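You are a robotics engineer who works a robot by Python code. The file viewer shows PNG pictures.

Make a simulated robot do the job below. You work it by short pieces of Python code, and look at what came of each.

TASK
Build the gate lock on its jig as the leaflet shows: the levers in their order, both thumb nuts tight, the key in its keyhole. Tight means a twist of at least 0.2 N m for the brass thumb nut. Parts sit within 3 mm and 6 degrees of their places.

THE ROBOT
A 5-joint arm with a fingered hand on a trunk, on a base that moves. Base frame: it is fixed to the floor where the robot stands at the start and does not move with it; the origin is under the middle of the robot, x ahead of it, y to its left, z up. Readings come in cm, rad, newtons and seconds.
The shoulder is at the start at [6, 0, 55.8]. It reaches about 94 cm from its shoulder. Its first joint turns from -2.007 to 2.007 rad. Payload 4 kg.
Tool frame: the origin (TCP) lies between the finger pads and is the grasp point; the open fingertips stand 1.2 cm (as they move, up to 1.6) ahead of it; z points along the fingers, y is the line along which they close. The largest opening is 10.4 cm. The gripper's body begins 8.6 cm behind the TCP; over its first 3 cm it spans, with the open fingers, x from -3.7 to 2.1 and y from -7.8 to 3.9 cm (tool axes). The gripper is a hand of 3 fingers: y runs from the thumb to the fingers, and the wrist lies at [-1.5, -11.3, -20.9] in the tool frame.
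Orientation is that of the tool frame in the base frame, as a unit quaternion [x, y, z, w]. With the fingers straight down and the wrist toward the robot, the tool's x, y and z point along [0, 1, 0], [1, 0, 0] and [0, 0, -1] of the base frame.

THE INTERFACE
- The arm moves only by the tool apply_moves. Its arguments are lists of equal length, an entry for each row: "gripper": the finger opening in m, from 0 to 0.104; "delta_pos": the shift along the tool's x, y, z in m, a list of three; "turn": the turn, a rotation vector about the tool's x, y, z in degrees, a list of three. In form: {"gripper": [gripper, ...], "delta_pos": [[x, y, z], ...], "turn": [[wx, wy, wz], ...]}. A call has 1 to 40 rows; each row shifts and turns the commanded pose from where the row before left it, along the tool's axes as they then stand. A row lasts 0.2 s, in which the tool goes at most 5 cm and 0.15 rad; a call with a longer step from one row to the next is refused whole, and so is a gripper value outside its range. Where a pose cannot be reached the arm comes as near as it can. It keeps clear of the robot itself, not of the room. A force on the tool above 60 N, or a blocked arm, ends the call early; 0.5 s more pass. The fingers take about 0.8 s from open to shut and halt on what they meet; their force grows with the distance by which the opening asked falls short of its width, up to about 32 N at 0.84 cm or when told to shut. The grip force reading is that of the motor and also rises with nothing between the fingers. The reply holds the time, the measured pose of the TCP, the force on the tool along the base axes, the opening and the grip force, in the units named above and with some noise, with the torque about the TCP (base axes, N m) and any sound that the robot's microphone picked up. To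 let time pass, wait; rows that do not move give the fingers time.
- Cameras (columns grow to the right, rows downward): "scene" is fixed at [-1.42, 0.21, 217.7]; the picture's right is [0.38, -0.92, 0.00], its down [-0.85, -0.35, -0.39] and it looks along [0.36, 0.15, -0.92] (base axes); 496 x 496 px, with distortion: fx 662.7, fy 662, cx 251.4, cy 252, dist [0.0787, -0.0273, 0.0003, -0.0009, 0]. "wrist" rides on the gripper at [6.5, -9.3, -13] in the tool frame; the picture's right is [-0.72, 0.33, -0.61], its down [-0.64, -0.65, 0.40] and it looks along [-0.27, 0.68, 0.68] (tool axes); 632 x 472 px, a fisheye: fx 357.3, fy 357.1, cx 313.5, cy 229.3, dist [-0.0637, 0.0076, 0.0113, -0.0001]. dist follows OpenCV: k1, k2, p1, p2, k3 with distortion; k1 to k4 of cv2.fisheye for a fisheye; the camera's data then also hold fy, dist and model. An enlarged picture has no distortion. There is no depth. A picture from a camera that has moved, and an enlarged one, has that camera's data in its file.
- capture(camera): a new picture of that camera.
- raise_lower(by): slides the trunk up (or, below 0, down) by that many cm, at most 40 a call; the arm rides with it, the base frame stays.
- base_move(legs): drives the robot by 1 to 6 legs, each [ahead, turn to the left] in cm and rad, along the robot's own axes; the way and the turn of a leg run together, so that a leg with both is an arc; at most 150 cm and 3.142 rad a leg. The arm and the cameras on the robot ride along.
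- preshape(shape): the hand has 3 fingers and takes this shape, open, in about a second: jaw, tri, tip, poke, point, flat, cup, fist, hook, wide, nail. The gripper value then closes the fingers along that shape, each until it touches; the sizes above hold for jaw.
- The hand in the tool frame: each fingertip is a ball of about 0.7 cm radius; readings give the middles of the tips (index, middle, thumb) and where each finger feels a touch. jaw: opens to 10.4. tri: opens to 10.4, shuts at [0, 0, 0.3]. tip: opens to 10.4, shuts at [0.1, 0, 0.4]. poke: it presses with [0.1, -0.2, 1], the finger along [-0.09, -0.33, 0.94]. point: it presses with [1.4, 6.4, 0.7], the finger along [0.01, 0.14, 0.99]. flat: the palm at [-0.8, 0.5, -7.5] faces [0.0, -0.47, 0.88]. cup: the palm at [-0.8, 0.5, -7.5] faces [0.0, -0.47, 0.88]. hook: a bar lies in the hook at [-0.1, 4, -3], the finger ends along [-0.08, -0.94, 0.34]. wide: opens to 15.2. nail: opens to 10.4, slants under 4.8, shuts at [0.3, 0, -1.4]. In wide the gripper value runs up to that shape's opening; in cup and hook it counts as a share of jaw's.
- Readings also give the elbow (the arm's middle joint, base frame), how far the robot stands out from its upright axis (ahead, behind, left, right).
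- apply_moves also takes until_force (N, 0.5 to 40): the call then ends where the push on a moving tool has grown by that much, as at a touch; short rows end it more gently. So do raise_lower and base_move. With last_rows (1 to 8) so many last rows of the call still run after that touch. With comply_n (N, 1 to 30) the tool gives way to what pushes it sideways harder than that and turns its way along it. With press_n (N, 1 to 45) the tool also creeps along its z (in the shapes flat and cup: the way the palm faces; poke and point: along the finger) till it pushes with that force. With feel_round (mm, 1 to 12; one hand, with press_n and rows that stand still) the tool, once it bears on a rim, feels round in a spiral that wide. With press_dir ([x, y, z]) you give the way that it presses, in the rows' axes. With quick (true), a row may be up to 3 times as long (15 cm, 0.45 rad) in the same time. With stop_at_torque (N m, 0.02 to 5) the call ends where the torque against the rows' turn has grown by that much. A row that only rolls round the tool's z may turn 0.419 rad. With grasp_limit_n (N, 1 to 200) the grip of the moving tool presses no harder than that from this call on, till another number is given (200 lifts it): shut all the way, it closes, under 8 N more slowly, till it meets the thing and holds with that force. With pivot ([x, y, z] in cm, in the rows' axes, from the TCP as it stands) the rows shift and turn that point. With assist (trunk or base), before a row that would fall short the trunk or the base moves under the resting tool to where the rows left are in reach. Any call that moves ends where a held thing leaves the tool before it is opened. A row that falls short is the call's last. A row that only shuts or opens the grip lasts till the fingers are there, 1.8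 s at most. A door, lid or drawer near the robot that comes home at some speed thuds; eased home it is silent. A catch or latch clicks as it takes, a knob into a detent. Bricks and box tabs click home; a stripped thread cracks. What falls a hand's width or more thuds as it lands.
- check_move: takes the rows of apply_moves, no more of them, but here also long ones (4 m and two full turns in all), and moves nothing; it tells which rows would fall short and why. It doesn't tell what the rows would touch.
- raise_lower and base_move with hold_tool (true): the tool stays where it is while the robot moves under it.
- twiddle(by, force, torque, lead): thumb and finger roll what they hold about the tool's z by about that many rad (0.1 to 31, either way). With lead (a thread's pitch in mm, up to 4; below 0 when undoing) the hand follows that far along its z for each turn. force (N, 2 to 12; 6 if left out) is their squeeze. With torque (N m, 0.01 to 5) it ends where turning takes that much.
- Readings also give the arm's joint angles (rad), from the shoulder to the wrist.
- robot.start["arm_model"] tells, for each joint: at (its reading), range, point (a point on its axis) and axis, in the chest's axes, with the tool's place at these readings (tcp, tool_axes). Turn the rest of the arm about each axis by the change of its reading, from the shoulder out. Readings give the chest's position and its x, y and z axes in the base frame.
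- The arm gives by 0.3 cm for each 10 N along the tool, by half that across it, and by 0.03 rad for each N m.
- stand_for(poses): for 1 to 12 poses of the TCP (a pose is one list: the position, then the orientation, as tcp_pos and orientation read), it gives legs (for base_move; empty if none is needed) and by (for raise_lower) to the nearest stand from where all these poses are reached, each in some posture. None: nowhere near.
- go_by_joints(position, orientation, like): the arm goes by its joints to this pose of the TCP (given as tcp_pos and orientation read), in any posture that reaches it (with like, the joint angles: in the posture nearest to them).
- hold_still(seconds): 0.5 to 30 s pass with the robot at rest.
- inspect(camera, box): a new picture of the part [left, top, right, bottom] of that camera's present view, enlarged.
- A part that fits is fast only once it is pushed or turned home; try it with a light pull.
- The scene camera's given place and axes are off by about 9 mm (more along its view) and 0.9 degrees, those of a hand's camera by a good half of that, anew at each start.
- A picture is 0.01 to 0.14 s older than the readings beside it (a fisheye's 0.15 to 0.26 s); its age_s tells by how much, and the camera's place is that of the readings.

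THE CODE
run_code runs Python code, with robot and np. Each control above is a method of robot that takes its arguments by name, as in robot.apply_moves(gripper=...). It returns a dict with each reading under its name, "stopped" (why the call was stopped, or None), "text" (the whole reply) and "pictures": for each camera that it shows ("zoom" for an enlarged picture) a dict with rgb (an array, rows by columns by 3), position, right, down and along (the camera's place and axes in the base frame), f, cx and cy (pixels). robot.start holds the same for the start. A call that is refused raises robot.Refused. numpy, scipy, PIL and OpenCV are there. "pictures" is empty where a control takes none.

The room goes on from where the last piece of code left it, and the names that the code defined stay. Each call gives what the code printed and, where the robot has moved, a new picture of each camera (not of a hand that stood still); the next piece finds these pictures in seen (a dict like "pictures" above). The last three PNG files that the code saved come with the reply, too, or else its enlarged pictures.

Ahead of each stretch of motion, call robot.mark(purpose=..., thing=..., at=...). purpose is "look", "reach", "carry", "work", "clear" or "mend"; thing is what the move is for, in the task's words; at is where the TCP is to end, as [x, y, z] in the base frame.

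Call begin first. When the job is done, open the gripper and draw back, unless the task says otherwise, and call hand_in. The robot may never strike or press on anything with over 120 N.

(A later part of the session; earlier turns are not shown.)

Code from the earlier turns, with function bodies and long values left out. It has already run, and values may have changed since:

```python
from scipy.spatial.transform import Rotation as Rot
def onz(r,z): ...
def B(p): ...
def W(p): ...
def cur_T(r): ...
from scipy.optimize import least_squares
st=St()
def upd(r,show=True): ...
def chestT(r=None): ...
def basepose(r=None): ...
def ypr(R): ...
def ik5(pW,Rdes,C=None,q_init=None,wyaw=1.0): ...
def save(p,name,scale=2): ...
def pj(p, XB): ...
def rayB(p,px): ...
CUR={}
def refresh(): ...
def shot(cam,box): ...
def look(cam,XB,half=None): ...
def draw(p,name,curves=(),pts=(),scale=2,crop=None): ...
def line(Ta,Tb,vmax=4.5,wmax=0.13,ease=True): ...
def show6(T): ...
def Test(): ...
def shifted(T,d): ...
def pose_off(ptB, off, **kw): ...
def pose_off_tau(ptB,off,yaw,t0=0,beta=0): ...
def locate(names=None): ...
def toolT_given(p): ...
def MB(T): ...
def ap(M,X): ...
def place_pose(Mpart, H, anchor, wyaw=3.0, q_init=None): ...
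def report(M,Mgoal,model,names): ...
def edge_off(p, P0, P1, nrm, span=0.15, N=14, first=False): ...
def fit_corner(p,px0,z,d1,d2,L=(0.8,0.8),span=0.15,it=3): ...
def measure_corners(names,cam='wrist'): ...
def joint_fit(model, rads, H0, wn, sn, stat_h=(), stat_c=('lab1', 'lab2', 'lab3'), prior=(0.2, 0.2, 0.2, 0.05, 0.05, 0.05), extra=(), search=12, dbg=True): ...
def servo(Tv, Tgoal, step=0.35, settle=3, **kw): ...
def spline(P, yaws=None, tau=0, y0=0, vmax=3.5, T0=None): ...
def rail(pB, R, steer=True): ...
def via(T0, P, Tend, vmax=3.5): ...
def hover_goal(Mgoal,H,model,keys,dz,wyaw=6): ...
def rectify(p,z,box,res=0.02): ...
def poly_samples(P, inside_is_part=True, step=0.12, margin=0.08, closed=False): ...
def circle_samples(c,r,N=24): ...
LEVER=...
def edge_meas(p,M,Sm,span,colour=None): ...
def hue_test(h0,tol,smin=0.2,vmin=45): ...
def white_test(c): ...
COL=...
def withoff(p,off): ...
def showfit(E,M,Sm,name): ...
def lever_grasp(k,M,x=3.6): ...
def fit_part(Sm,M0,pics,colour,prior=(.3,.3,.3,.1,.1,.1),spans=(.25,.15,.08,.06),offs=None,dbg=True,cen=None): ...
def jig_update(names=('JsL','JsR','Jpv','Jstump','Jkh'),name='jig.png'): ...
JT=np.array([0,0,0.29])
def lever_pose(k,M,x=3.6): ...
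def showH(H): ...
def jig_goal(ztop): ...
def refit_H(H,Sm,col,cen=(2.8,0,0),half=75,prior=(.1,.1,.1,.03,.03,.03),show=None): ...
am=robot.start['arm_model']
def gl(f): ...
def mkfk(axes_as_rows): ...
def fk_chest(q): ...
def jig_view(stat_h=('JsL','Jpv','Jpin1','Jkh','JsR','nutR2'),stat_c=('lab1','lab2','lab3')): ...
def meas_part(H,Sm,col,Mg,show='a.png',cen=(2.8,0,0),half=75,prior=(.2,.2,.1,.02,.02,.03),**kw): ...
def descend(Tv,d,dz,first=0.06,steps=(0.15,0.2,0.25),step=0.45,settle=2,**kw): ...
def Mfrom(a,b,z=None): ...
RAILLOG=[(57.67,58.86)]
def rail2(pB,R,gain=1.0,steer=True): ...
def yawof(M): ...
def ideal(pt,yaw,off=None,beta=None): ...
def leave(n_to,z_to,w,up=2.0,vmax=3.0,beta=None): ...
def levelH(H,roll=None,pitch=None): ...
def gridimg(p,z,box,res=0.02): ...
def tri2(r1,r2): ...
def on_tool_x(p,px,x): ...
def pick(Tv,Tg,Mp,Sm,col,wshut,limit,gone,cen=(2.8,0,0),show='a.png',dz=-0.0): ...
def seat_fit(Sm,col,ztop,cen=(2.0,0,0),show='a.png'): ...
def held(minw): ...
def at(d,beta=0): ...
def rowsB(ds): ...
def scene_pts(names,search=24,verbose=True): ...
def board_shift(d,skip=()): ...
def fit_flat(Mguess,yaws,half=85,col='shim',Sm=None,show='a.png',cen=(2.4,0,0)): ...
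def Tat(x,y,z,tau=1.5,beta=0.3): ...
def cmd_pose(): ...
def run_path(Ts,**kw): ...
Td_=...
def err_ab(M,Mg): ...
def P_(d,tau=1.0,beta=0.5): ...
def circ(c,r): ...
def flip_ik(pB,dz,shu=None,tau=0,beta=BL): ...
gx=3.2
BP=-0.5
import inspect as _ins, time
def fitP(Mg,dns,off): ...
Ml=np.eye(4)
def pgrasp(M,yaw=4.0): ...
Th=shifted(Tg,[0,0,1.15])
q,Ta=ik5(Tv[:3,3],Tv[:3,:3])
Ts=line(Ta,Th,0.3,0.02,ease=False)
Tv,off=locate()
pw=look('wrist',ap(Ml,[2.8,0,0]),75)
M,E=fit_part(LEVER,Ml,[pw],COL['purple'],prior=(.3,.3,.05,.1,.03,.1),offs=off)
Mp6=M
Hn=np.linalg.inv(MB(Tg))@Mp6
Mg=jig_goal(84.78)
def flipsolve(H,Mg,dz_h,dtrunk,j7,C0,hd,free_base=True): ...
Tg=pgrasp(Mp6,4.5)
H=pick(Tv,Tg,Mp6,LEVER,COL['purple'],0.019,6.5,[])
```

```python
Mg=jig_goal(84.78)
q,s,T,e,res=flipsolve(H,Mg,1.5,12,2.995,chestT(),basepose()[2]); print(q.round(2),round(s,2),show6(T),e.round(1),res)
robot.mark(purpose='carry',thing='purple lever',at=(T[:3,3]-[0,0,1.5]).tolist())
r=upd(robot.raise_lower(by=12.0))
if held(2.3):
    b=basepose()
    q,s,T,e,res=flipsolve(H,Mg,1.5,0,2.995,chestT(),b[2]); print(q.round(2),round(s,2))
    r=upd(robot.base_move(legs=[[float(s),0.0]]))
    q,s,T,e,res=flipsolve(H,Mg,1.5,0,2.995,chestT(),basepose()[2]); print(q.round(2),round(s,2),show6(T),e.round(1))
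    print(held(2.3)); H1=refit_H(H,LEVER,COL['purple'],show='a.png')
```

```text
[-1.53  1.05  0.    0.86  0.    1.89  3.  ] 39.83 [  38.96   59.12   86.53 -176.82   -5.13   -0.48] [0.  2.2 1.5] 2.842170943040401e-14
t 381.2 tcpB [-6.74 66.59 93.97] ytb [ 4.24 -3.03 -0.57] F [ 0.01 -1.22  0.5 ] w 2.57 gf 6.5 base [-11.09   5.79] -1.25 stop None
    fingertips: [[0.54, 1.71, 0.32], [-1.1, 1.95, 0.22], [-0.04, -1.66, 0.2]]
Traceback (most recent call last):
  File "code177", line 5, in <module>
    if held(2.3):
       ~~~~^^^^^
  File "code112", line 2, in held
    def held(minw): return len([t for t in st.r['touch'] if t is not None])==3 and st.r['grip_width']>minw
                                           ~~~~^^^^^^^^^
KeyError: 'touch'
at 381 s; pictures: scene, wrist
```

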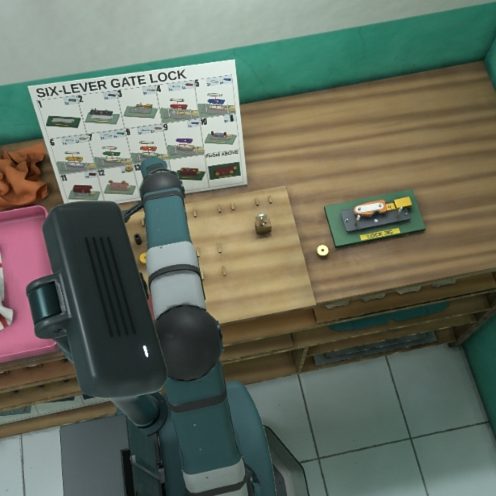

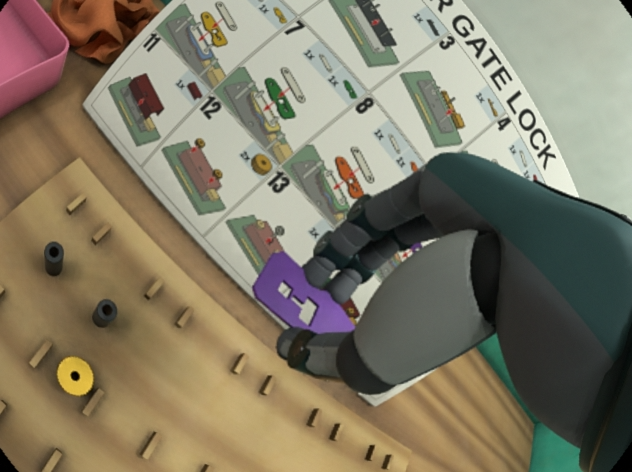

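```python
def held(minw): return st.r['grip_width']>minw and st.r['grasp_force']>2
H1=refit_H(H,LEVER,COL['purple'],show='a.png')
b=basepose()
q,s,T,e,res=flipsolve(H1,Mg,1.5,0,2.995,chestT(),b[2]); print(q.round(2),round(s,2),e.round(1))
print(RAILLOG[-8:])
r=upd(robot.base_move(legs=[[float(s),0.0]]))
H1=refit_H(H1,LEVER,COL['purple'],show='a.png')
q,s,T,e,res=flipsolve(H1,Mg,1.5,0,2.995,chestT(),basepose()[2]); print(q.round(2),round(s,2),show6(T),e.round(1))
```

```text
edges [100] of 162 inl 0.83 med 0.25 pos [-3.47 66.8  93.59] rot [  -0.41   -1.26 -177.3 ]
  H [-3.21 -0.04  0.55] [  0.19  -4.21 178.3 ]
[-1.53  1.04  0.    0.88  0.    1.88  3.  ] 39.74 [-0.   0.9  1.5]
[(np.float64(42.69), np.float64(42.78)), (np.float64(-46.32), np.float64(-46.4)), (np.float64(50.46), np.float64(49.66)), (np.float64(-42.59), np.float64(-43.32)), (np.float64(37.03), np.float64(37.16)), (np.float64(-44.84), np.float64(-45.3)), (np.float64(47.4), np.float64(48.01)), (np.float64(-47.54), np.float64(-47.18))]
t 382.9 tcpB [-6.74 66.59 94.01] ytb [ 4.24 -3.03 -0.57] F [-0.7  -0.13 -0.2 ] w 1.6 gf 6.1 base [-11.09   5.79] -1.25 stop stopped in leg 1: the held thing left the tool; the commanded pose is now the measured one
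    fingertips: [[0.61, 1.11, 0.25], [-1.12, 1.4, 0.26], [0.01, -0.91, 0.11]] | heard: thud | stopped in leg 1: the held thing left the tool; the commanded pose is now the measured one
Traceback (most recent call last):
  File "code81", line 4, in refit_H
    M,E=fit_part(Sm,Mt@H,[pw],col,prior=prior,spans=(.15,.08,.06))
        ~~~~~~~~^^^^^^^^^^^^^^^^^^^^^^^^^^^^^^^^^^^^^^^^^^^^^^^^^^
  File "code73", line 10, in fit_part
    x=least_squares(f,x,x_scale=np.array(prior)).x
      ~~~~~~~~~~~~~^^^^^^^^^^^^^^^^^^^^^^^^^^^^^
  File "code73", line 9, in f
    e=data(x); return np.r_[np.sign(e)*fs*np.sqrt(np.log1p((e/fs)**2)),x/np.array(prior)*2]
  File "code73", line 7, in data
    M=Mof(x); return np.concatenate([((pj(p,ap(M,Sm[i,:3]))-Q)*NN).sum(1)/(0.6 if p['cam']=='scene' else 1.2) for p,i,Q,NN in E])
                     ~~~~~~~~~~~~~~^^^^^^^^^^^^^^^^^^^^^^^^^^^^^^^^^^^^^^^^^^^^^^^^^^^^^^^^^^^^^^^^^^^^^^^^^^^^^^^^^^^^^^^^^^^^^^
ValueError: need at least one array to concatenate
at 383 s; pictures: scene, wrist, a.png
```

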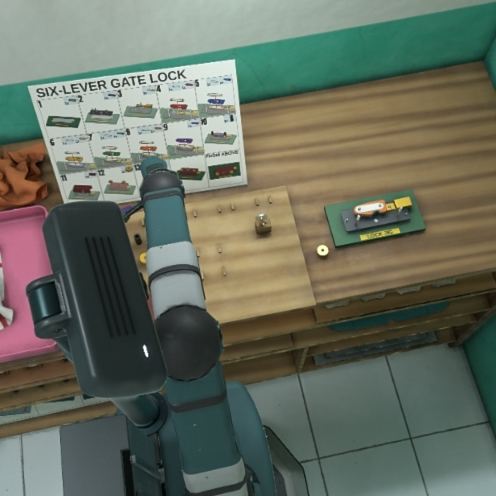

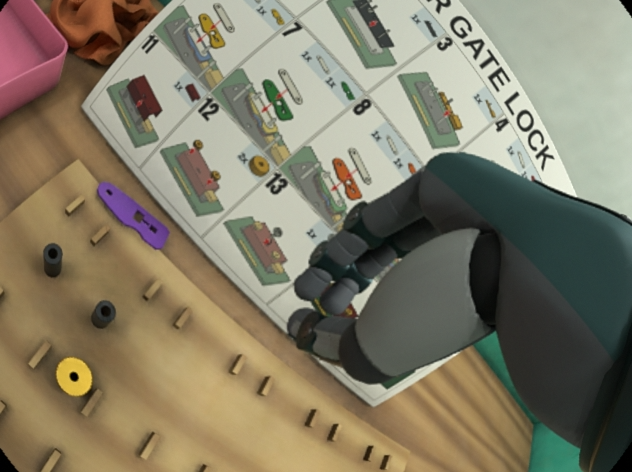

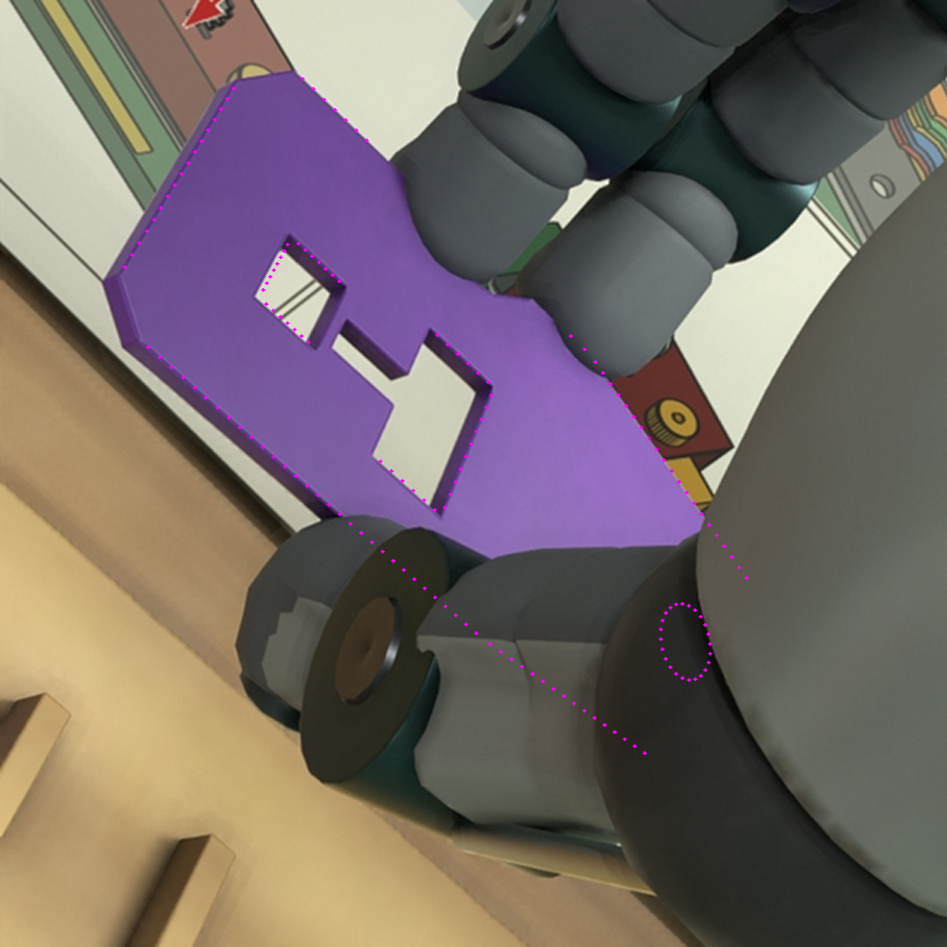

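```python
refresh()
pw=shot('wrist',[80,160,190,270]); save(pw,'z.png',1)
ps=shot('scene',[88,170,171,253]); save(ps,'s.png',2)
p=shot('wrist',[0,100,300,400]); save(p,'w.png',2)
print(onz(rayB(pw,np.array([316,316.])),80.9))
```

```text
[-17.72  70.31  80.9 ]
at 383 s; pictures: z.png, s.png, w.png
```

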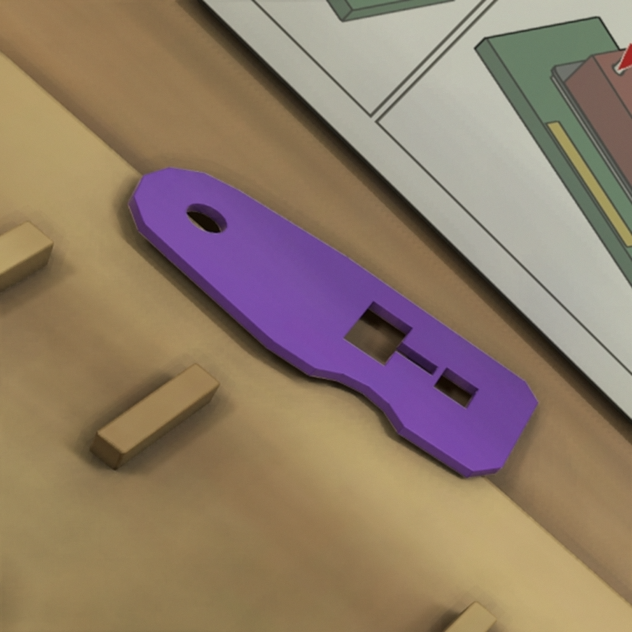

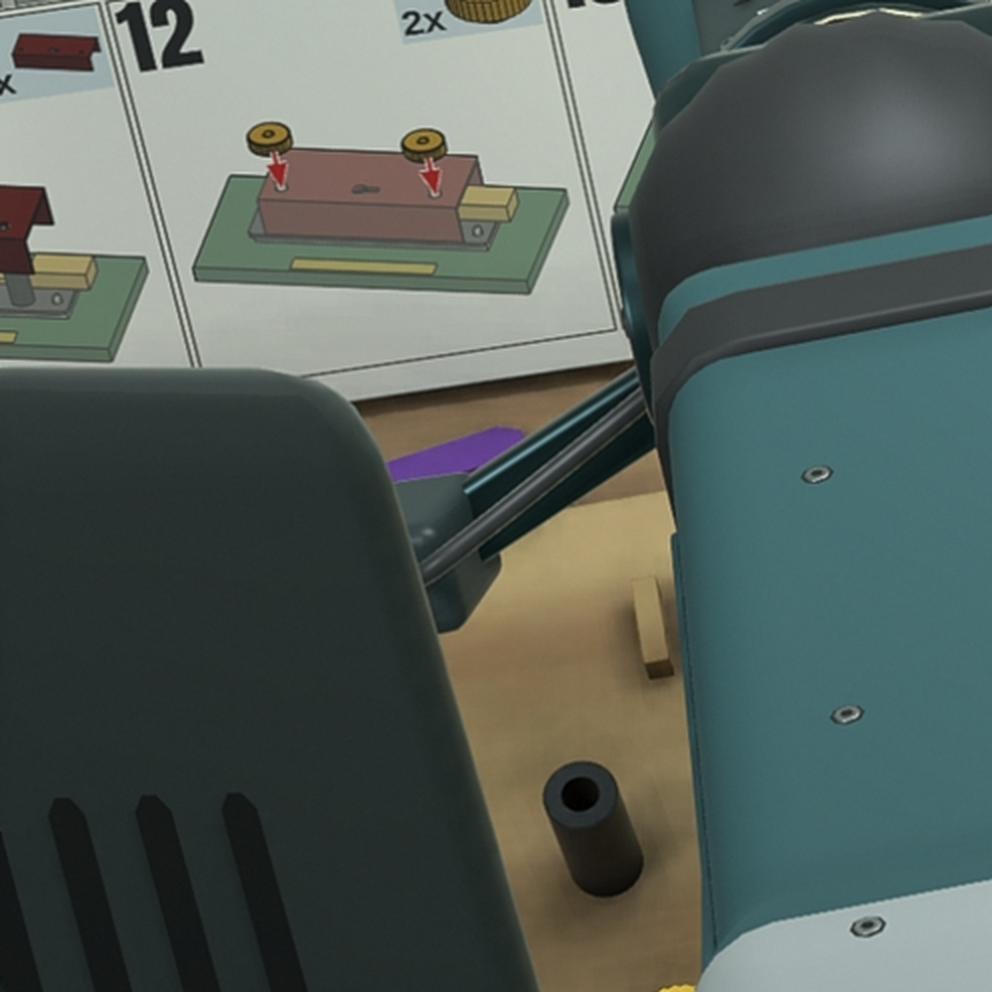

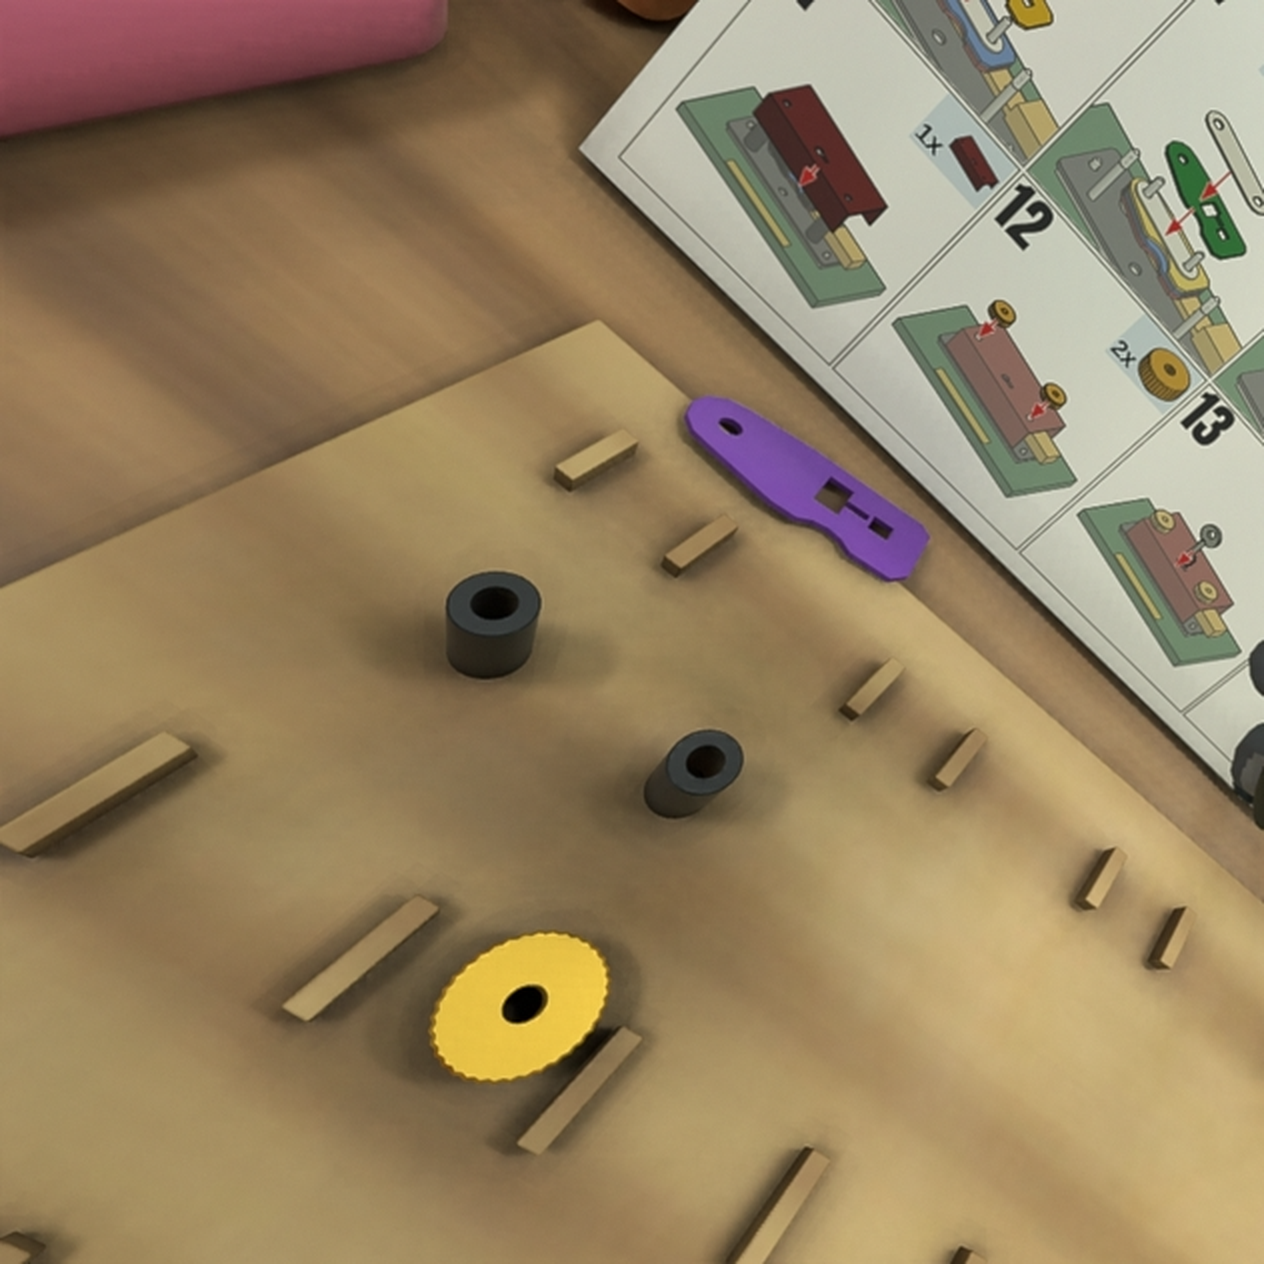

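```python
Tv,off=locate()
pw=shot('wrist',[80,160,190,270]); pwo=withoff(pw,off)
def onp(px,z): return onz(rayB(pwo,np.array(px,float)),z)
for nm,px,z in (('pivot',(206,217),80.9),('sq',(457,387),80.8),('board edge L',(60,108),80.85),('board edge R',(560,535),80.85),('leaflet L',(230,35),79.95),('leaflet R',(600,395),79.95),('rest',(200,368),81.65),('rest near',(95,440),81.65)):
    print(nm,onp(px,z))
best=None
for roll in (-15,-25,-35):
    a=onp((206,217),80.9); b=onp((457,387),80.7); yw=np.degrees(np.arctan2(*(b-a)[[1,0]]))
    M0=np.eye(4); M0[:3,:3]=Rot.from_euler('xyz',[roll,2,yw],degrees=True).as_matrix(); M0[:3,3]=a
    M,E=fit_part(LEVER,M0,[pw],COL['purple'],prior=(.5,.5,.5,.2,.1,.1),offs=off,spans=(.35,.25,.15,.08,.06))
    if best is None or st.fitq[0]>best[0]: best=(st.fitq[0],M,E)
_,M,E=best; showfit(E,M,LEVER,'a.png'); Mf=M
for x in ([0,0,0],[4.8,0,0],[3.6,-1.25,0],[2.4,-1.6,0],[6,-1.6,0],[6,1.3,0],[1.5,1.3,0],[6,1.3,-.22],[1.5,1.3,-.22],[-1,0,0]): print(x,ap(Mf,x))
```

```text
loc 3 res 0.63 vision [-6.84 66.54 94.17  4.32 -2.92 -0.46] est [-6.71 66.59 94.08  4.21 -2.94 -0.46]
pivot [-20.26  70.37  80.9 ]
sq [-15.47  71.17  80.8 ]
board edge L [-22.93  70.14  80.85]
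board edge R [-12.27  70.3   80.85]
leaflet L [-23.05  73.93  79.95]
leaflet R [-13.61  73.61  79.95]
rest [-18.17  67.99  81.65]
rest near [-18.2   66.13  81.65]
  edges [160] of 162 inl 0.99 med 0.24 pos [-20.17  70.21  81.19] rot [-21.37   4.33  11.13]
  edges [160] of 162 inl 0.99 med 0.24 pos [-20.17  70.21  81.19] rot [-21.38   4.32  11.12]
  edges [160] of 162 inl 0.99 med 0.24 pos [-20.17  70.21  81.19] rot [-21.39   4.3   11.12]
[0, 0, 0] [-20.17  70.21  81.19]
[4.8, 0, 0] [-15.47  71.13  80.83]
[3.6, -1.25, 0] [-16.39  69.77  81.37]
[2.4, -1.6, 0] [-17.49  69.22  81.59]
[6, -1.6, 0] [-13.97  69.91  81.32]
[6, 1.3, 0] [-14.57  72.54  80.26]
[1.5, 1.3, 0] [-18.97  71.68  80.6 ]
[6, 1.3, -0.22] [-14.57  72.46  80.06]
[1.5, 1.3, -0.22] [-18.97  71.6   80.4 ]
[-1, 0, 0] [-21.15  70.02  81.26]
at 383 s; pictures: a.png
```

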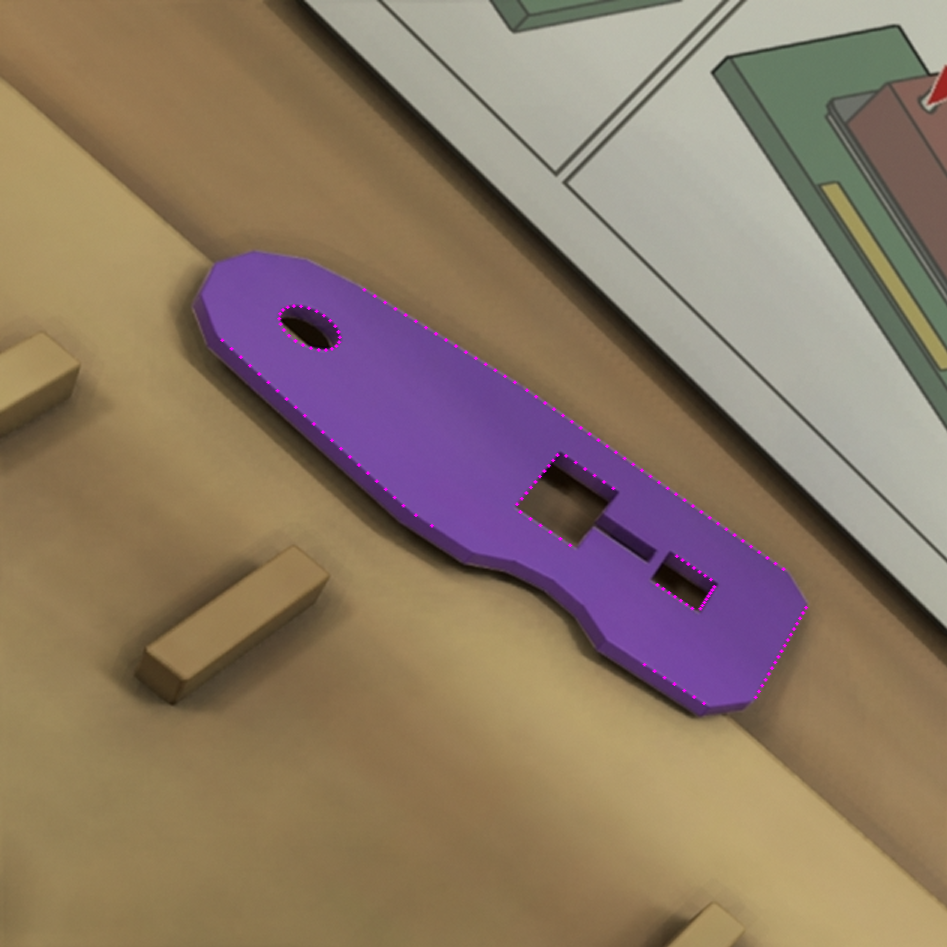

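```python
for i,l in enumerate(st.log):
    if 200<l['time']<372 and B(np.array(l['tcp_pos']))[2]<83.4 and B(np.array(l['tcp_pos']))[0]<25:
        T=cur_T(l); print(i,l['time'],l['shape'],B(T[:3,3]).round(1),ypr(T[:3,:3]).round(0),'w',l['grip_width'],'F',B(np.array(l['contact_force'])).round(1),l.get('touch'),l['fingertips'][0],l['fingertips'][2])
ps=shot('scene',[15,45,265,295]); save(ps,'s.png',2)
pw=shot('wrist',[40,0,340,300]); save(pw,'w.png',2)
```

```text
115 208.2 jaw [ 6.6 67.6 82.2] [ 0. -0. -2.] w 2.59 F [-0.4 -0.2  0.9] [None, None, [0.27, -2.41, 1.29]] [0.63, 2.02, 0.35] [-0.01, -2.09, 0.34]
116 209.4 jaw [ 6.6 67.6 82.2] [ 0.  0. -2.] w 1.47 F [-0.1  0.1  0. ] [[0.63, 0.68, 0.37], [-1.14, 0.7, 0.42], [0.05, -0.88, 0.31]] [0.61, 1.14, 0.38] [0.02, -1.5, 0.19]
125 224.1 jaw [ 1.5 58.  82.2] [ 1. -0. -2.] w 2.94 F [-0.8 -0.6  3. ] [None, None, [0.38, -2.52, 1.22]] [0.54, 2.3, 0.44] [-0.03, -2.22, 0.33]
126 225.2 jaw [ 1.5 57.9 82.1] [ 1. -0. -2.] w 1.74 F [0.8 0.1 2.6] [[0.57, 0.99, 0.43], [-1.14, 0.99, 0.37], [0.09, -1.42, 0.52]] [0.59, 1.5, 0.42] [0.02, -1.8, 0.4]
134 240.5 nail [-3.2 60.7 81.6] [-1. -0.  0.] w 1.81 F [-0.3  0.6  0.1] None [0.34, 1.61, -1.29] [0.22, -1.73, -1.58]
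135 242.3 nail [-2.9 61.3 80.3] [-1. -0. -0.] w 1.75 F [0.5 0.9 2.4] [[0.61, 1.59, -0.74], None, None] [0.34, 1.61, -1.29] [0.2, -1.69, -1.52]
136 243.1 nail [-3.1 60.9 80.4] [-1. -0. -0.] w 1.69 F [ 0.7 -0.2  0.8] [[0.6, 1.57, -0.56], None, None] [0.32, 1.62, -1.28] [0.2, -1.69, -1.52]
137 244.2 nail [-3.1 60.8 80.3] [-1. -0. -0.] w 1.75 F [0.3 1.  3.3] [[0.47, 1.68, -0.78], None, None] [0.31, 1.65, -1.4] [0.2, -1.69, -1.52]
138 245.6 nail [-3.1 60.9 80.3] [-1. -0. -3.] w 1.68 F [0.5 0.2 6. ] [[0.48, 1.59, -0.67], None, [0.16, -1.71, -0.78]] [0.31, 1.65, -1.4] [0.2, -1.69, -1.52]
139 246.7 nail [-2.9 59.8 80.2] [-2. -0.  0.] w 1.8 F [ 1.  -0.5  2.5] [[0.23, 2.1, -0.87], None, [0.16, -1.45, -0.68]] [0.31, 1.65, -1.4] [0.23, -1.59, -1.5]
140 248.5 nail [-2.8 59.1 80.3] [-2. -0.  0.] w 1.97 F [-0.8  4.5  3.5] [[0.08, 1.32, -0.66], None, None] [0.15, 1.79, -1.3] [0.23, -1.59, -1.5]
141 249.8 nail [-3.  59.6 80.1] [-1. -0. -1.] w 1.57 F [ 0.2 -1.7  4.7] [None, None, [0.22, -1.61, -0.81]] [0.24, 1.45, -1.49] [0.23, -1.59, -1.5]
142 251.0 nail [-3.  59.6 80.2] [-2.  0. -0.] w 1.68 F [-0.  -1.1  5.7] [[0.42, 1.64, -0.83], None, [0.27, -1.49, -0.71]] [0.3, 1.55, -1.33] [0.35, -1.56, -1.51]
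143 252.1 nail [-3.  59.7 80.2] [-2.  0. -0.] w 1.17 F [-0.6 -0.   1.5] [[0.02, 0.88, -0.84], None, [-0.02, -0.84, -0.84]] [0.41, 1.18, -1.39] [0.33, -1.4, -1.46]
144 253.3 nail [-3.  59.8 82.7] [-2.  0. -0.] w 1.18 F [0.9 0.2 0.1] [[0.01, 0.72, -0.94], None, [-0.11, -0.93, -0.78]] [0.41, 1.18, -1.39] [0.33, -1.4, -1.46]
155 271.4 jaw [-8.1 51.4 83.3] [ 0. -0. -2.] w 2.85 F [ 0.8 -0.1  1.6] [None, None, [0.07, -3.54, -0.83]] [0.58, 2.19, 0.39] [-0.08, -2.28, 0.41]
156 273.2 jaw [-8.  52.  82.3] [ 0. -0. -2.] w 2.9 F [-0.1  0.4  1.7] [None, None, [0.32, -2.58, 1.19]] [0.58, 2.19, 0.39] [-0.08, -2.28, 0.41]
157 274.2 jaw [-8.  52.  82.2] [ 0. -0. -2.] w 2.2 F [-0.5 -0.2  0.6] [[0.59, 1.35, 0.39], [-1.11, 1.33, 0.45], [-0.05, -1.31, 0.27]] [0.59, 1.73, 0.42] [-0.06, -1.79, 0.26]
165 289.1 nail [18.  46.1 81.3] [31.  0. -0.] w 2.83 F [-0.4 -0.2  0.3] None [0.24, 2.21, -1.39] [0.16, -2.21, -1.38]
166 290.4 nail [18.1 46.1 80.2] [31. -0. -0.] w 2.94 F [-0.  -0.7  2.7] [[0.64, 1.9, -0.72], None, [0.17, -2.31, -0.65]] [0.13, 2.19, -1.42] [0.27, -2.3, -1.37]
167 292.4 nail [18.1 46.1 80.2] [31. -0. -0.] w 1.64 F [ 0.8 -1.   4. ] [[0.2, 0.87, -0.97], None, [0.55, -1.18, -0.79]] [0.33, 1.45, -1.46] [0.25, -1.53, -1.53]
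168 293.8 nail [18.2 46.2 80.2] [31. -0. -0.] w 0.91 F [ 0.4 -0.4  3.1] [[0.71, 1.04, -0.97], None, [0.81, -0.56, -0.86]] [0.47, 0.84, -1.58] [0.35, -1.01, -1.62]
169 295.6 nail [19.1 47.4 80.3] [30. -1. -1.] w 3.12 F [-0.5  1.   4.3] [[0.56, 1.86, -0.7], None, None] [0.2, 2.23, -1.32] [0.14, -2.22, -1.56]
170 296.1 nail [19.1 47.4 80.3] [30. -1. -1.] w 2.84 F [-0.   0.1  4. ] [[0.52, 1.78, -0.7], None, None] [0.23, 2.1, -1.41] [0.14, -2.22, -1.56]
171 297.8 nail [19.7 49.5 80.4] [24.  2.  1.] w 2.85 F [-0.3  0.1  0.5] [[0.62, 1.72, -0.71], None, None] [0.23, 2.1, -1.41] [0.14, -2.22, -1.56]
172 298.1 nail [19.7 49.5 80.4] [24.  2.  1.] w 2.79 F [-0.1  0.7  2. ] [[0.58, 1.7, -0.59], None, None] [0.23, 2.1, -1.41] [0.14, -2.22, -1.56]
173 298.5 nail [19.7 49.5 80.4] [24.  2.  1.] w 2.77 F [-0.8  0.8  0.6] [[0.6, 1.74, -0.62], None, None] [0.23, 2.1, -1.41] [0.14, -2.22, -1.56]
174 299.4 nail [20.2 48.5 80.2] [25.  2.  0.] w 2.81 F [0.8 1.9 3.7] [[0.62, 1.86, -0.61], None, None] [0.23, 2.1, -1.41] [0.14, -2.22, -1.56]
175 300.2 nail [20.6 47.7 80.3] [24.  1.  0.] w 2.8 F [-0.9  0.   2.5] [[0.59, 1.8, -0.57], None, None] [0.23, 2.1, -1.41] [0.14, -2.22, -1.56]
176 301.4 nail [19.  47.7 80.3] [27.  1.  0.] w 2.38 F [-0.6 -0.1  0.9] [[0.56, 1.65, -0.62], None, None] [0.2, 1.96, -1.26] [0.18, -1.97, -1.58]
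177 303.5 nail [18.8 47.9 80. ] [27.  1. -1.] w 1.5 F [1.  0.8 4.6] [[0.46, 1.79, -0.9], None, [0.14, -1.22, -0.74]] [0.29, 1.39, -1.49] [0.18, -1.39, -1.53]
178 304.3 nail [18.8 47.9 80.1] [27.  1. -1.] w 1.4 F [0.2 0.8 4.2] [[0.12, 1.19, -0.84], None, [-0.03, -0.92, -0.72]] [0.36, 1.45, -1.38] [0.18, -1.39, -1.53]
189 325.0 jaw [ 1.6 52.1 82.2] [-1.  0. -2.] w 2.92 F [0.7 0.1 1.9] [None, None, [0.4, -2.61, 1.24]] [0.51, 2.16, 0.38] [-0.04, -2.22, 0.31]
190 326.2 jaw [ 1.6 52.1 82.2] [-1.  0. -2.] w 1.83 F [-0.9 -0.5  2.2] [[0.59, 0.89, 0.47], [-1.04, 1.08, 0.39], [-0.04, -1.38, 0.35]] [0.63, 1.43, 0.41] [0.07, -1.86, 0.31]
198 343.4 nail [-4.1 60.6 81.2] [-5.  1.  1.] w 2.37 F [-0.1  0.2  0.1] None [0.28, 1.73, -1.38] [0.2, -2.0, -1.48]
199 345.1 nail [-3.8 60.9 80.3] [-5.  1.  1.] w 2.42 F [-0.6  0.4  1.3] [[0.59, 1.53, -0.79], None, None] [0.22, 1.88, -1.41] [0.2, -2.0, -1.48]
200 346.7 nail [-2.6 59.4 81. ] [-6.  1.  0.] w 2.42 F [0.3 0.1 0.5] None [0.22, 1.88, -1.41] [0.2, -2.0, -1.48]
201 348.0 nail [-3.6 61.3 80.4] [-5.  1. -0.] w 2.38 F [ 0.4 -0.1 -0.3] None [0.22, 1.88, -1.41] [0.2, -2.0, -1.48]
202 349.9 nail [-3.7 61.2 80.1] [-5.  1. -1.] w 1.48 F [0.7 1.4 5.2] [[0.52, 1.6, -0.81], None, [0.04, -1.29, -0.84]] [0.32, 1.45, -1.42] [0.32, -1.4, -1.6]
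203 350.8 nail [-3.7 61.3 80.1] [-5.  1. -1.] w 1.3 F [ 0.4 -0.   3. ] [[0.07, 1.06, -0.84], None, [-0.11, -0.95, -0.8]] [0.31, 1.36, -1.36] [0.24, -1.38, -1.55]
214 371.9 jaw [-6.7 64.2 83.2] [-0.  0.  1.] w 3.53 F [-0.2  0.   0.9] [[1.0, 2.55, 1.21], None, None] [0.55, 2.55, 0.4] [0.0, -2.53, 0.36]
at 383 s; pictures: s.png, w.png
```

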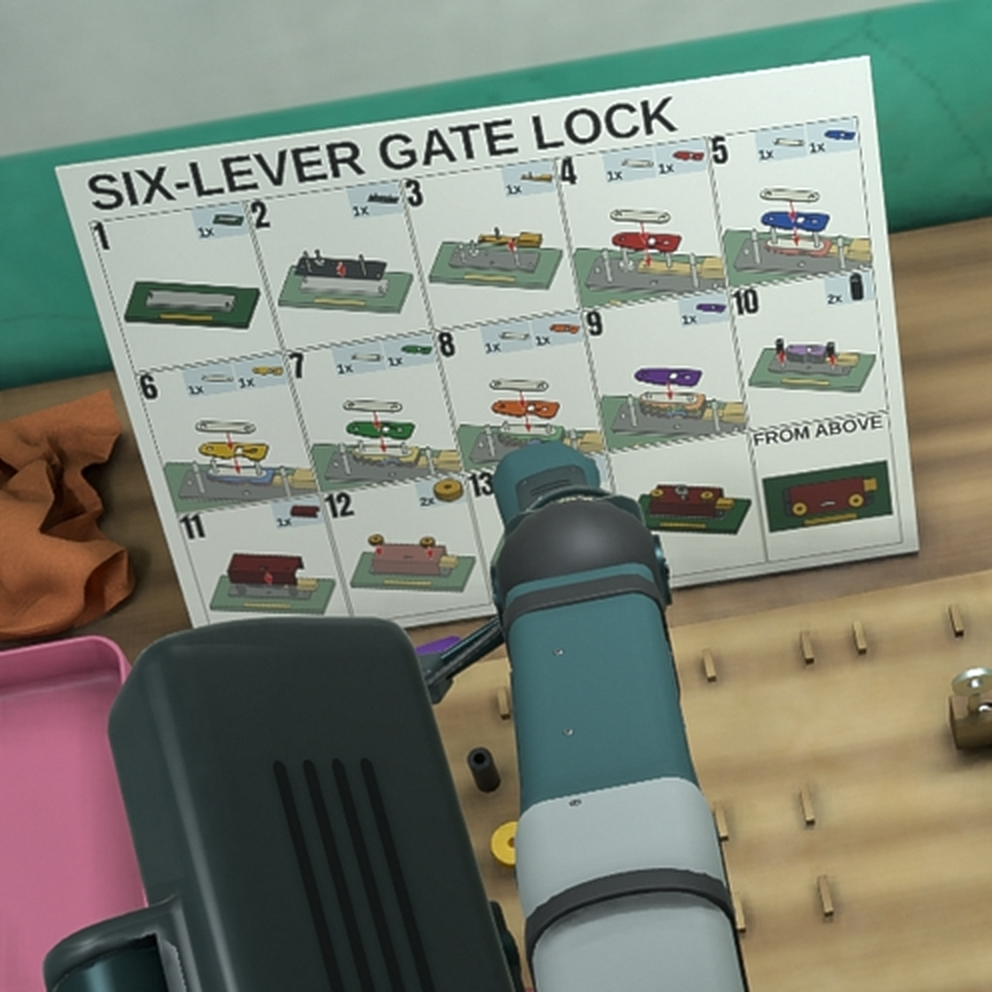

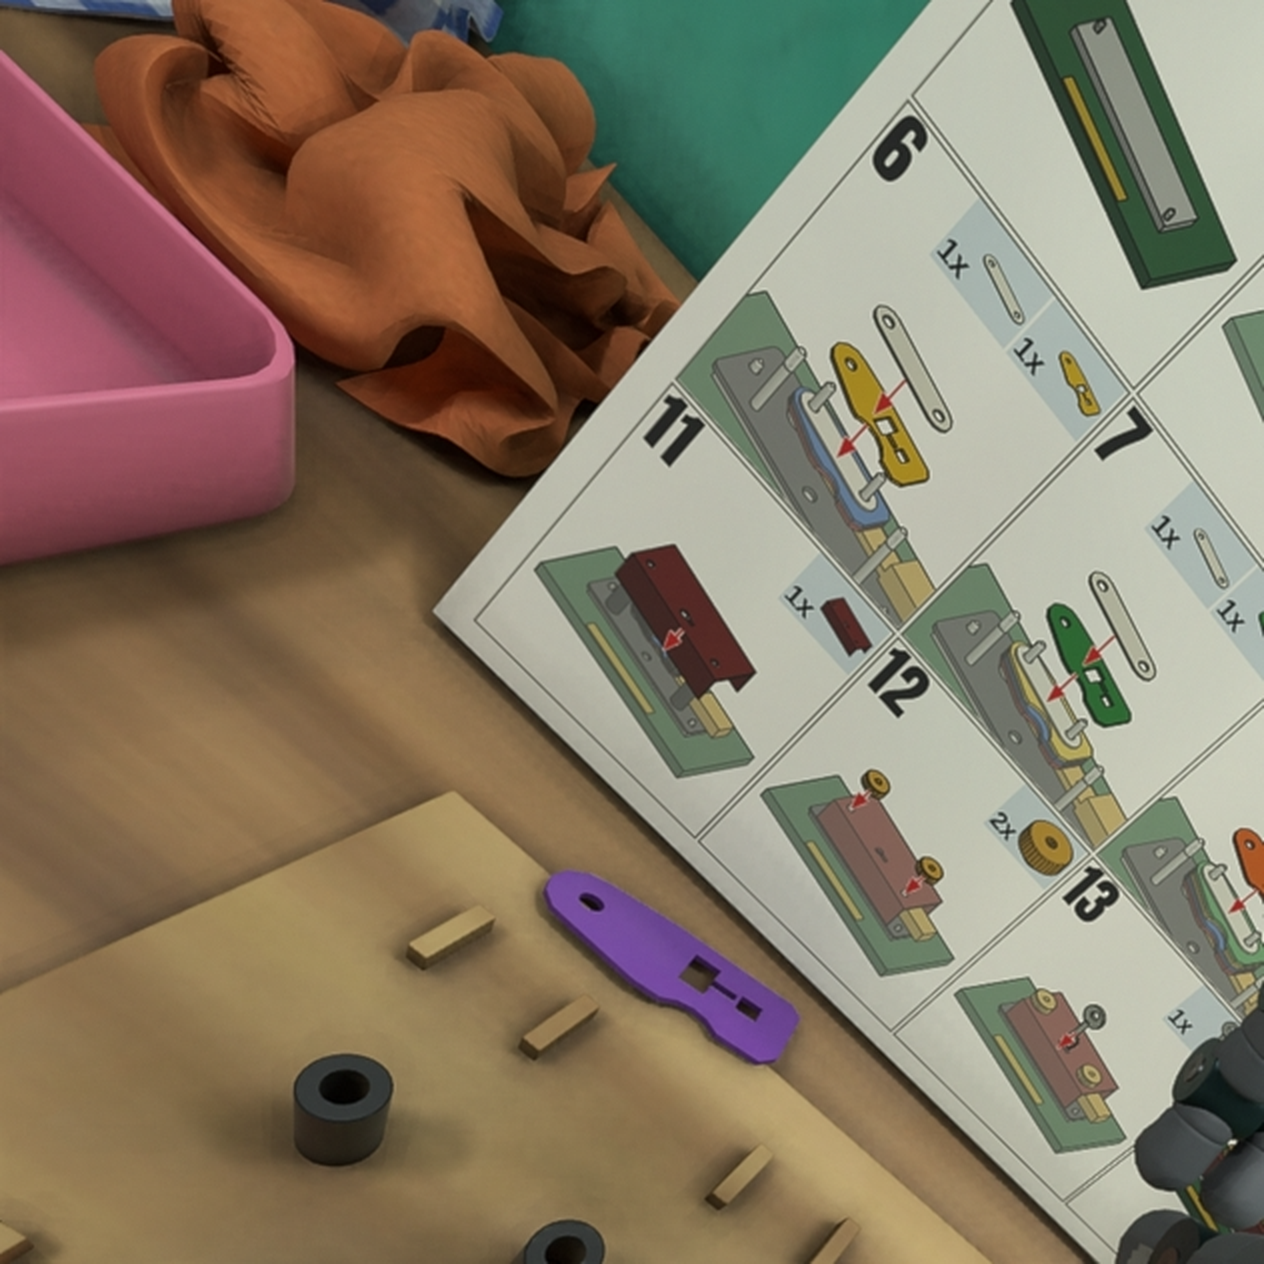

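```python
pwo=withoff(pw,off)
prs=[((905,635),(324,492)),((912,102),(135,371)),((1095,860),(467,471)),((1135,390),(287,351)),((676,384),(177,514))]
X=[]
for a,b in prs:
    x=tri2(rayB(pwo,np.array(a)/2-.25),rayB(ps,np.array(b)/2-.25)); print(x); X.append(x[0] if isinstance(x,tuple) else x)
X=np.array(X)[:,:3]; A=np.c_[X[:,0],X[:,2]-79.9,np.ones(len(X))]; LF=np.linalg.lstsq(A,X[:,1],rcond=None)[0]; print('n = a*u + b*(z-79.9) + c',LF,np.degrees(np.arctan(LF[1])))
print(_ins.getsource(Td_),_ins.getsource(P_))
```

```text
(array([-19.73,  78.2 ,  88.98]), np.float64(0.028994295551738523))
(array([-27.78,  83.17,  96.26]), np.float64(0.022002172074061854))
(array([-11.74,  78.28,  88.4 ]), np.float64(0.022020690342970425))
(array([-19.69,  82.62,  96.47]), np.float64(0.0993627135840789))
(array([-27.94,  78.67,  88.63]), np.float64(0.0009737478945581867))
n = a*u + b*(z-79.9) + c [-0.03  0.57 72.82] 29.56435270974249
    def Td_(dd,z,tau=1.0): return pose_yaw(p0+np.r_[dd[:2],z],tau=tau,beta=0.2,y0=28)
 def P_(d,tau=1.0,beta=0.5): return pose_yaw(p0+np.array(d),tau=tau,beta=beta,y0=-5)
at 383 s; pictures: none, as the robot has not moved
```

```python
NT=np.array([0.4,0.83,-0.70])   # index nail tip at 0.8 cm opening
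Pp=ap(Mf,[2.55,-1.2,0]); print(Pp)
Th=pose_off(Pp+[0,0,1.1],NT,tau=0,beta=0.5,y0=10); print(show6(Th))
robot.mark(purpose='mend',thing='purple lever',at=shifted(Th,[0,0,-1.5])[:3,3].tolist())
r=upd(robot.preshape(shape='nail')); st.grip=0.104
Ta=Test(); p=B(Ta[:3,3]); pe=B(Th[:3,3])
Ts=via(Ta,[np.array([pe[0]+1.2,pe[1]-0.5,pe[2]+6])],Th,vmax=3.0); print(len(Ts))
N=len(Ts)-1; g=[max(0.008,0.104-0.096*(i+1)/4) for i in range(N)]+[0.008]*3
r=run_path(Ts,grip=g,settle=3)
Tv,off=locate(); pw=look('wrist',ap(Mf,[2.8,0,0]),90)
M,E=fit_part(LEVER,Mf,[pw],COL['purple'],prior=(.3,.3,.1,.03,.03,.05),offs=off); showfit(E,M,LEVER,'a.png')
```

```text
[-17.43  69.61  81.43]
[-16.9   68.85  81.84   9.23  -0.     0.5 ]
t 383.8 tcpB [-6.73 66.6  94.02] ytb [ 4.24 -3.03 -0.57] F [0.59 0.33 0.  ] w 9.5 gf 0.1 base [-11.09   5.79] -1.25 stop None
    fingertips: [[0.15, 5.64, 0.36], [-0.92, -0.43, -4.27], [0.02, -5.72, 0.28]]
9
t 386.6 tcpB [-16.86  69.07  81.74] ytb [ 9.41 -0.03  0.36] F [-0.39  0.14 -0.2 ] w 0.85 gf 0.1 base [-11.09   5.8 ] -1.25 stop None
    mean force: [-0.15, 0.07, -0.08] | fingertips: [[0.42, 0.88, -1.52], [-0.85, -0.41, -4.9], [0.33, -1.23, -1.63]] | joints allow a turn about the tool's z of: [0.0, 0.0]
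  loc 1 res 0.02 vision [-17.03  68.93  81.65   9.43  -0.01   0.37] est [-16.89  68.98  81.81   9.34  -0.07   0.42]
  edges [142] of 162 inl 0.96 med 0.62 pos [-20.2   70.1   81.15] rot [-21.89   5.84  12.38]
at 387 s; pictures: scene, wrist, a.png
```

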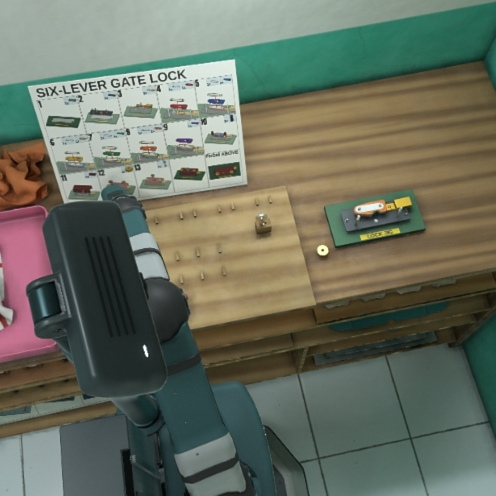

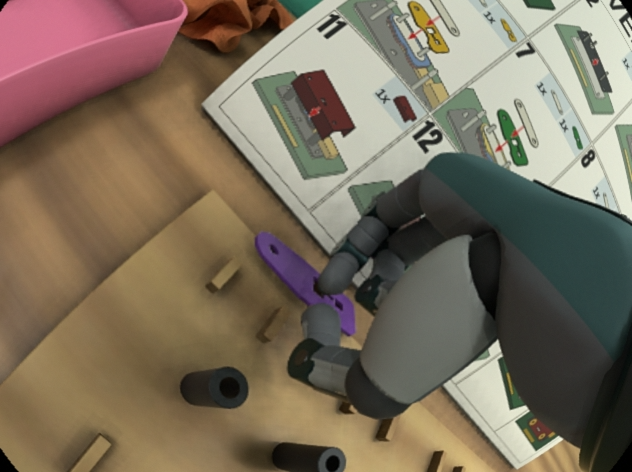

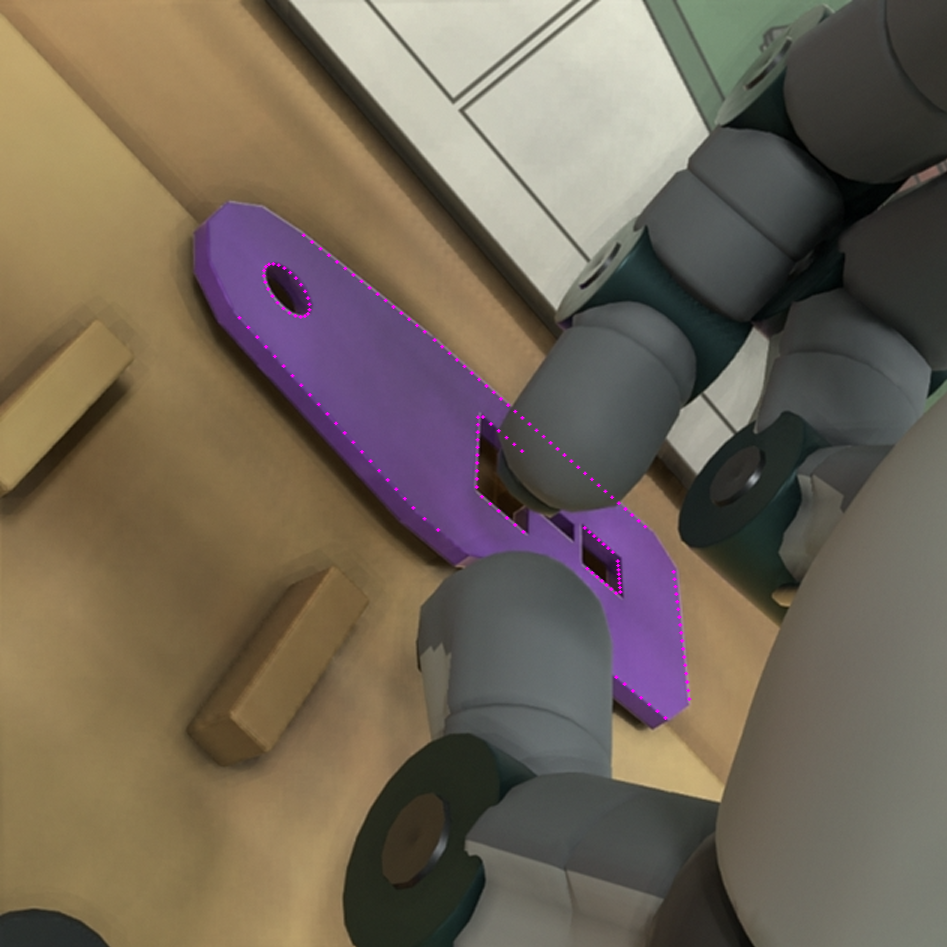

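```python
for nm,px,x in (('index DIP hub',(600,265),1.2),('index PIP hub',(775,65),1.35),('thumb IP hub',(413,840),1.1),('middle DIP',(738,475),-0.2)):
    print(nm,on_tool_x(pw,np.array(px)/1.5,x))
```

```text
index DIP hub [ 1.2  56.95 20.19]
index PIP hub [ 1.35 60.04 12.55]
thumb IP hub [ 1.1  41.51 28.13]
middle DIP [-0.2  49.33 16.02]
at 387 s; pictures: none, as the robot has not moved
```

```python
def on_tool_x(p,px,x):
    Mt=MB(toolT_given(CUR['wrist'])); o,d=rayB(p,px); o=ap(np.linalg.inv(Mt),o); d=Mt[:3,:3].T@d; return o+d*(x-o[0])/d[0]
for nm,px,x in (('index DIP hub',(600,265),1.2),('index PIP hub',(775,65),1.35),('thumb IP hub',(413,840),1.1),('middle DIP',(738,475),-0.2)):
    print(nm,on_tool_x(pw,np.array(px)/1.5,x))
Mt=MB(toolT_given(CUR['wrist']))
draw(pw,'a.png',pts=[pj(pw,ap(Mt,f)) for f in st.r['fingertips']],curves=[],scale=1.5);
```

```text
index DIP hub [ 1.2   2.13 -2.19]
index PIP hub [ 1.35  3.54 -4.17]
thumb IP hub [ 1.1  -3.71 -2.54]
middle DIP [-0.2   0.27 -3.21]
at 387 s; pictures: a.png
```

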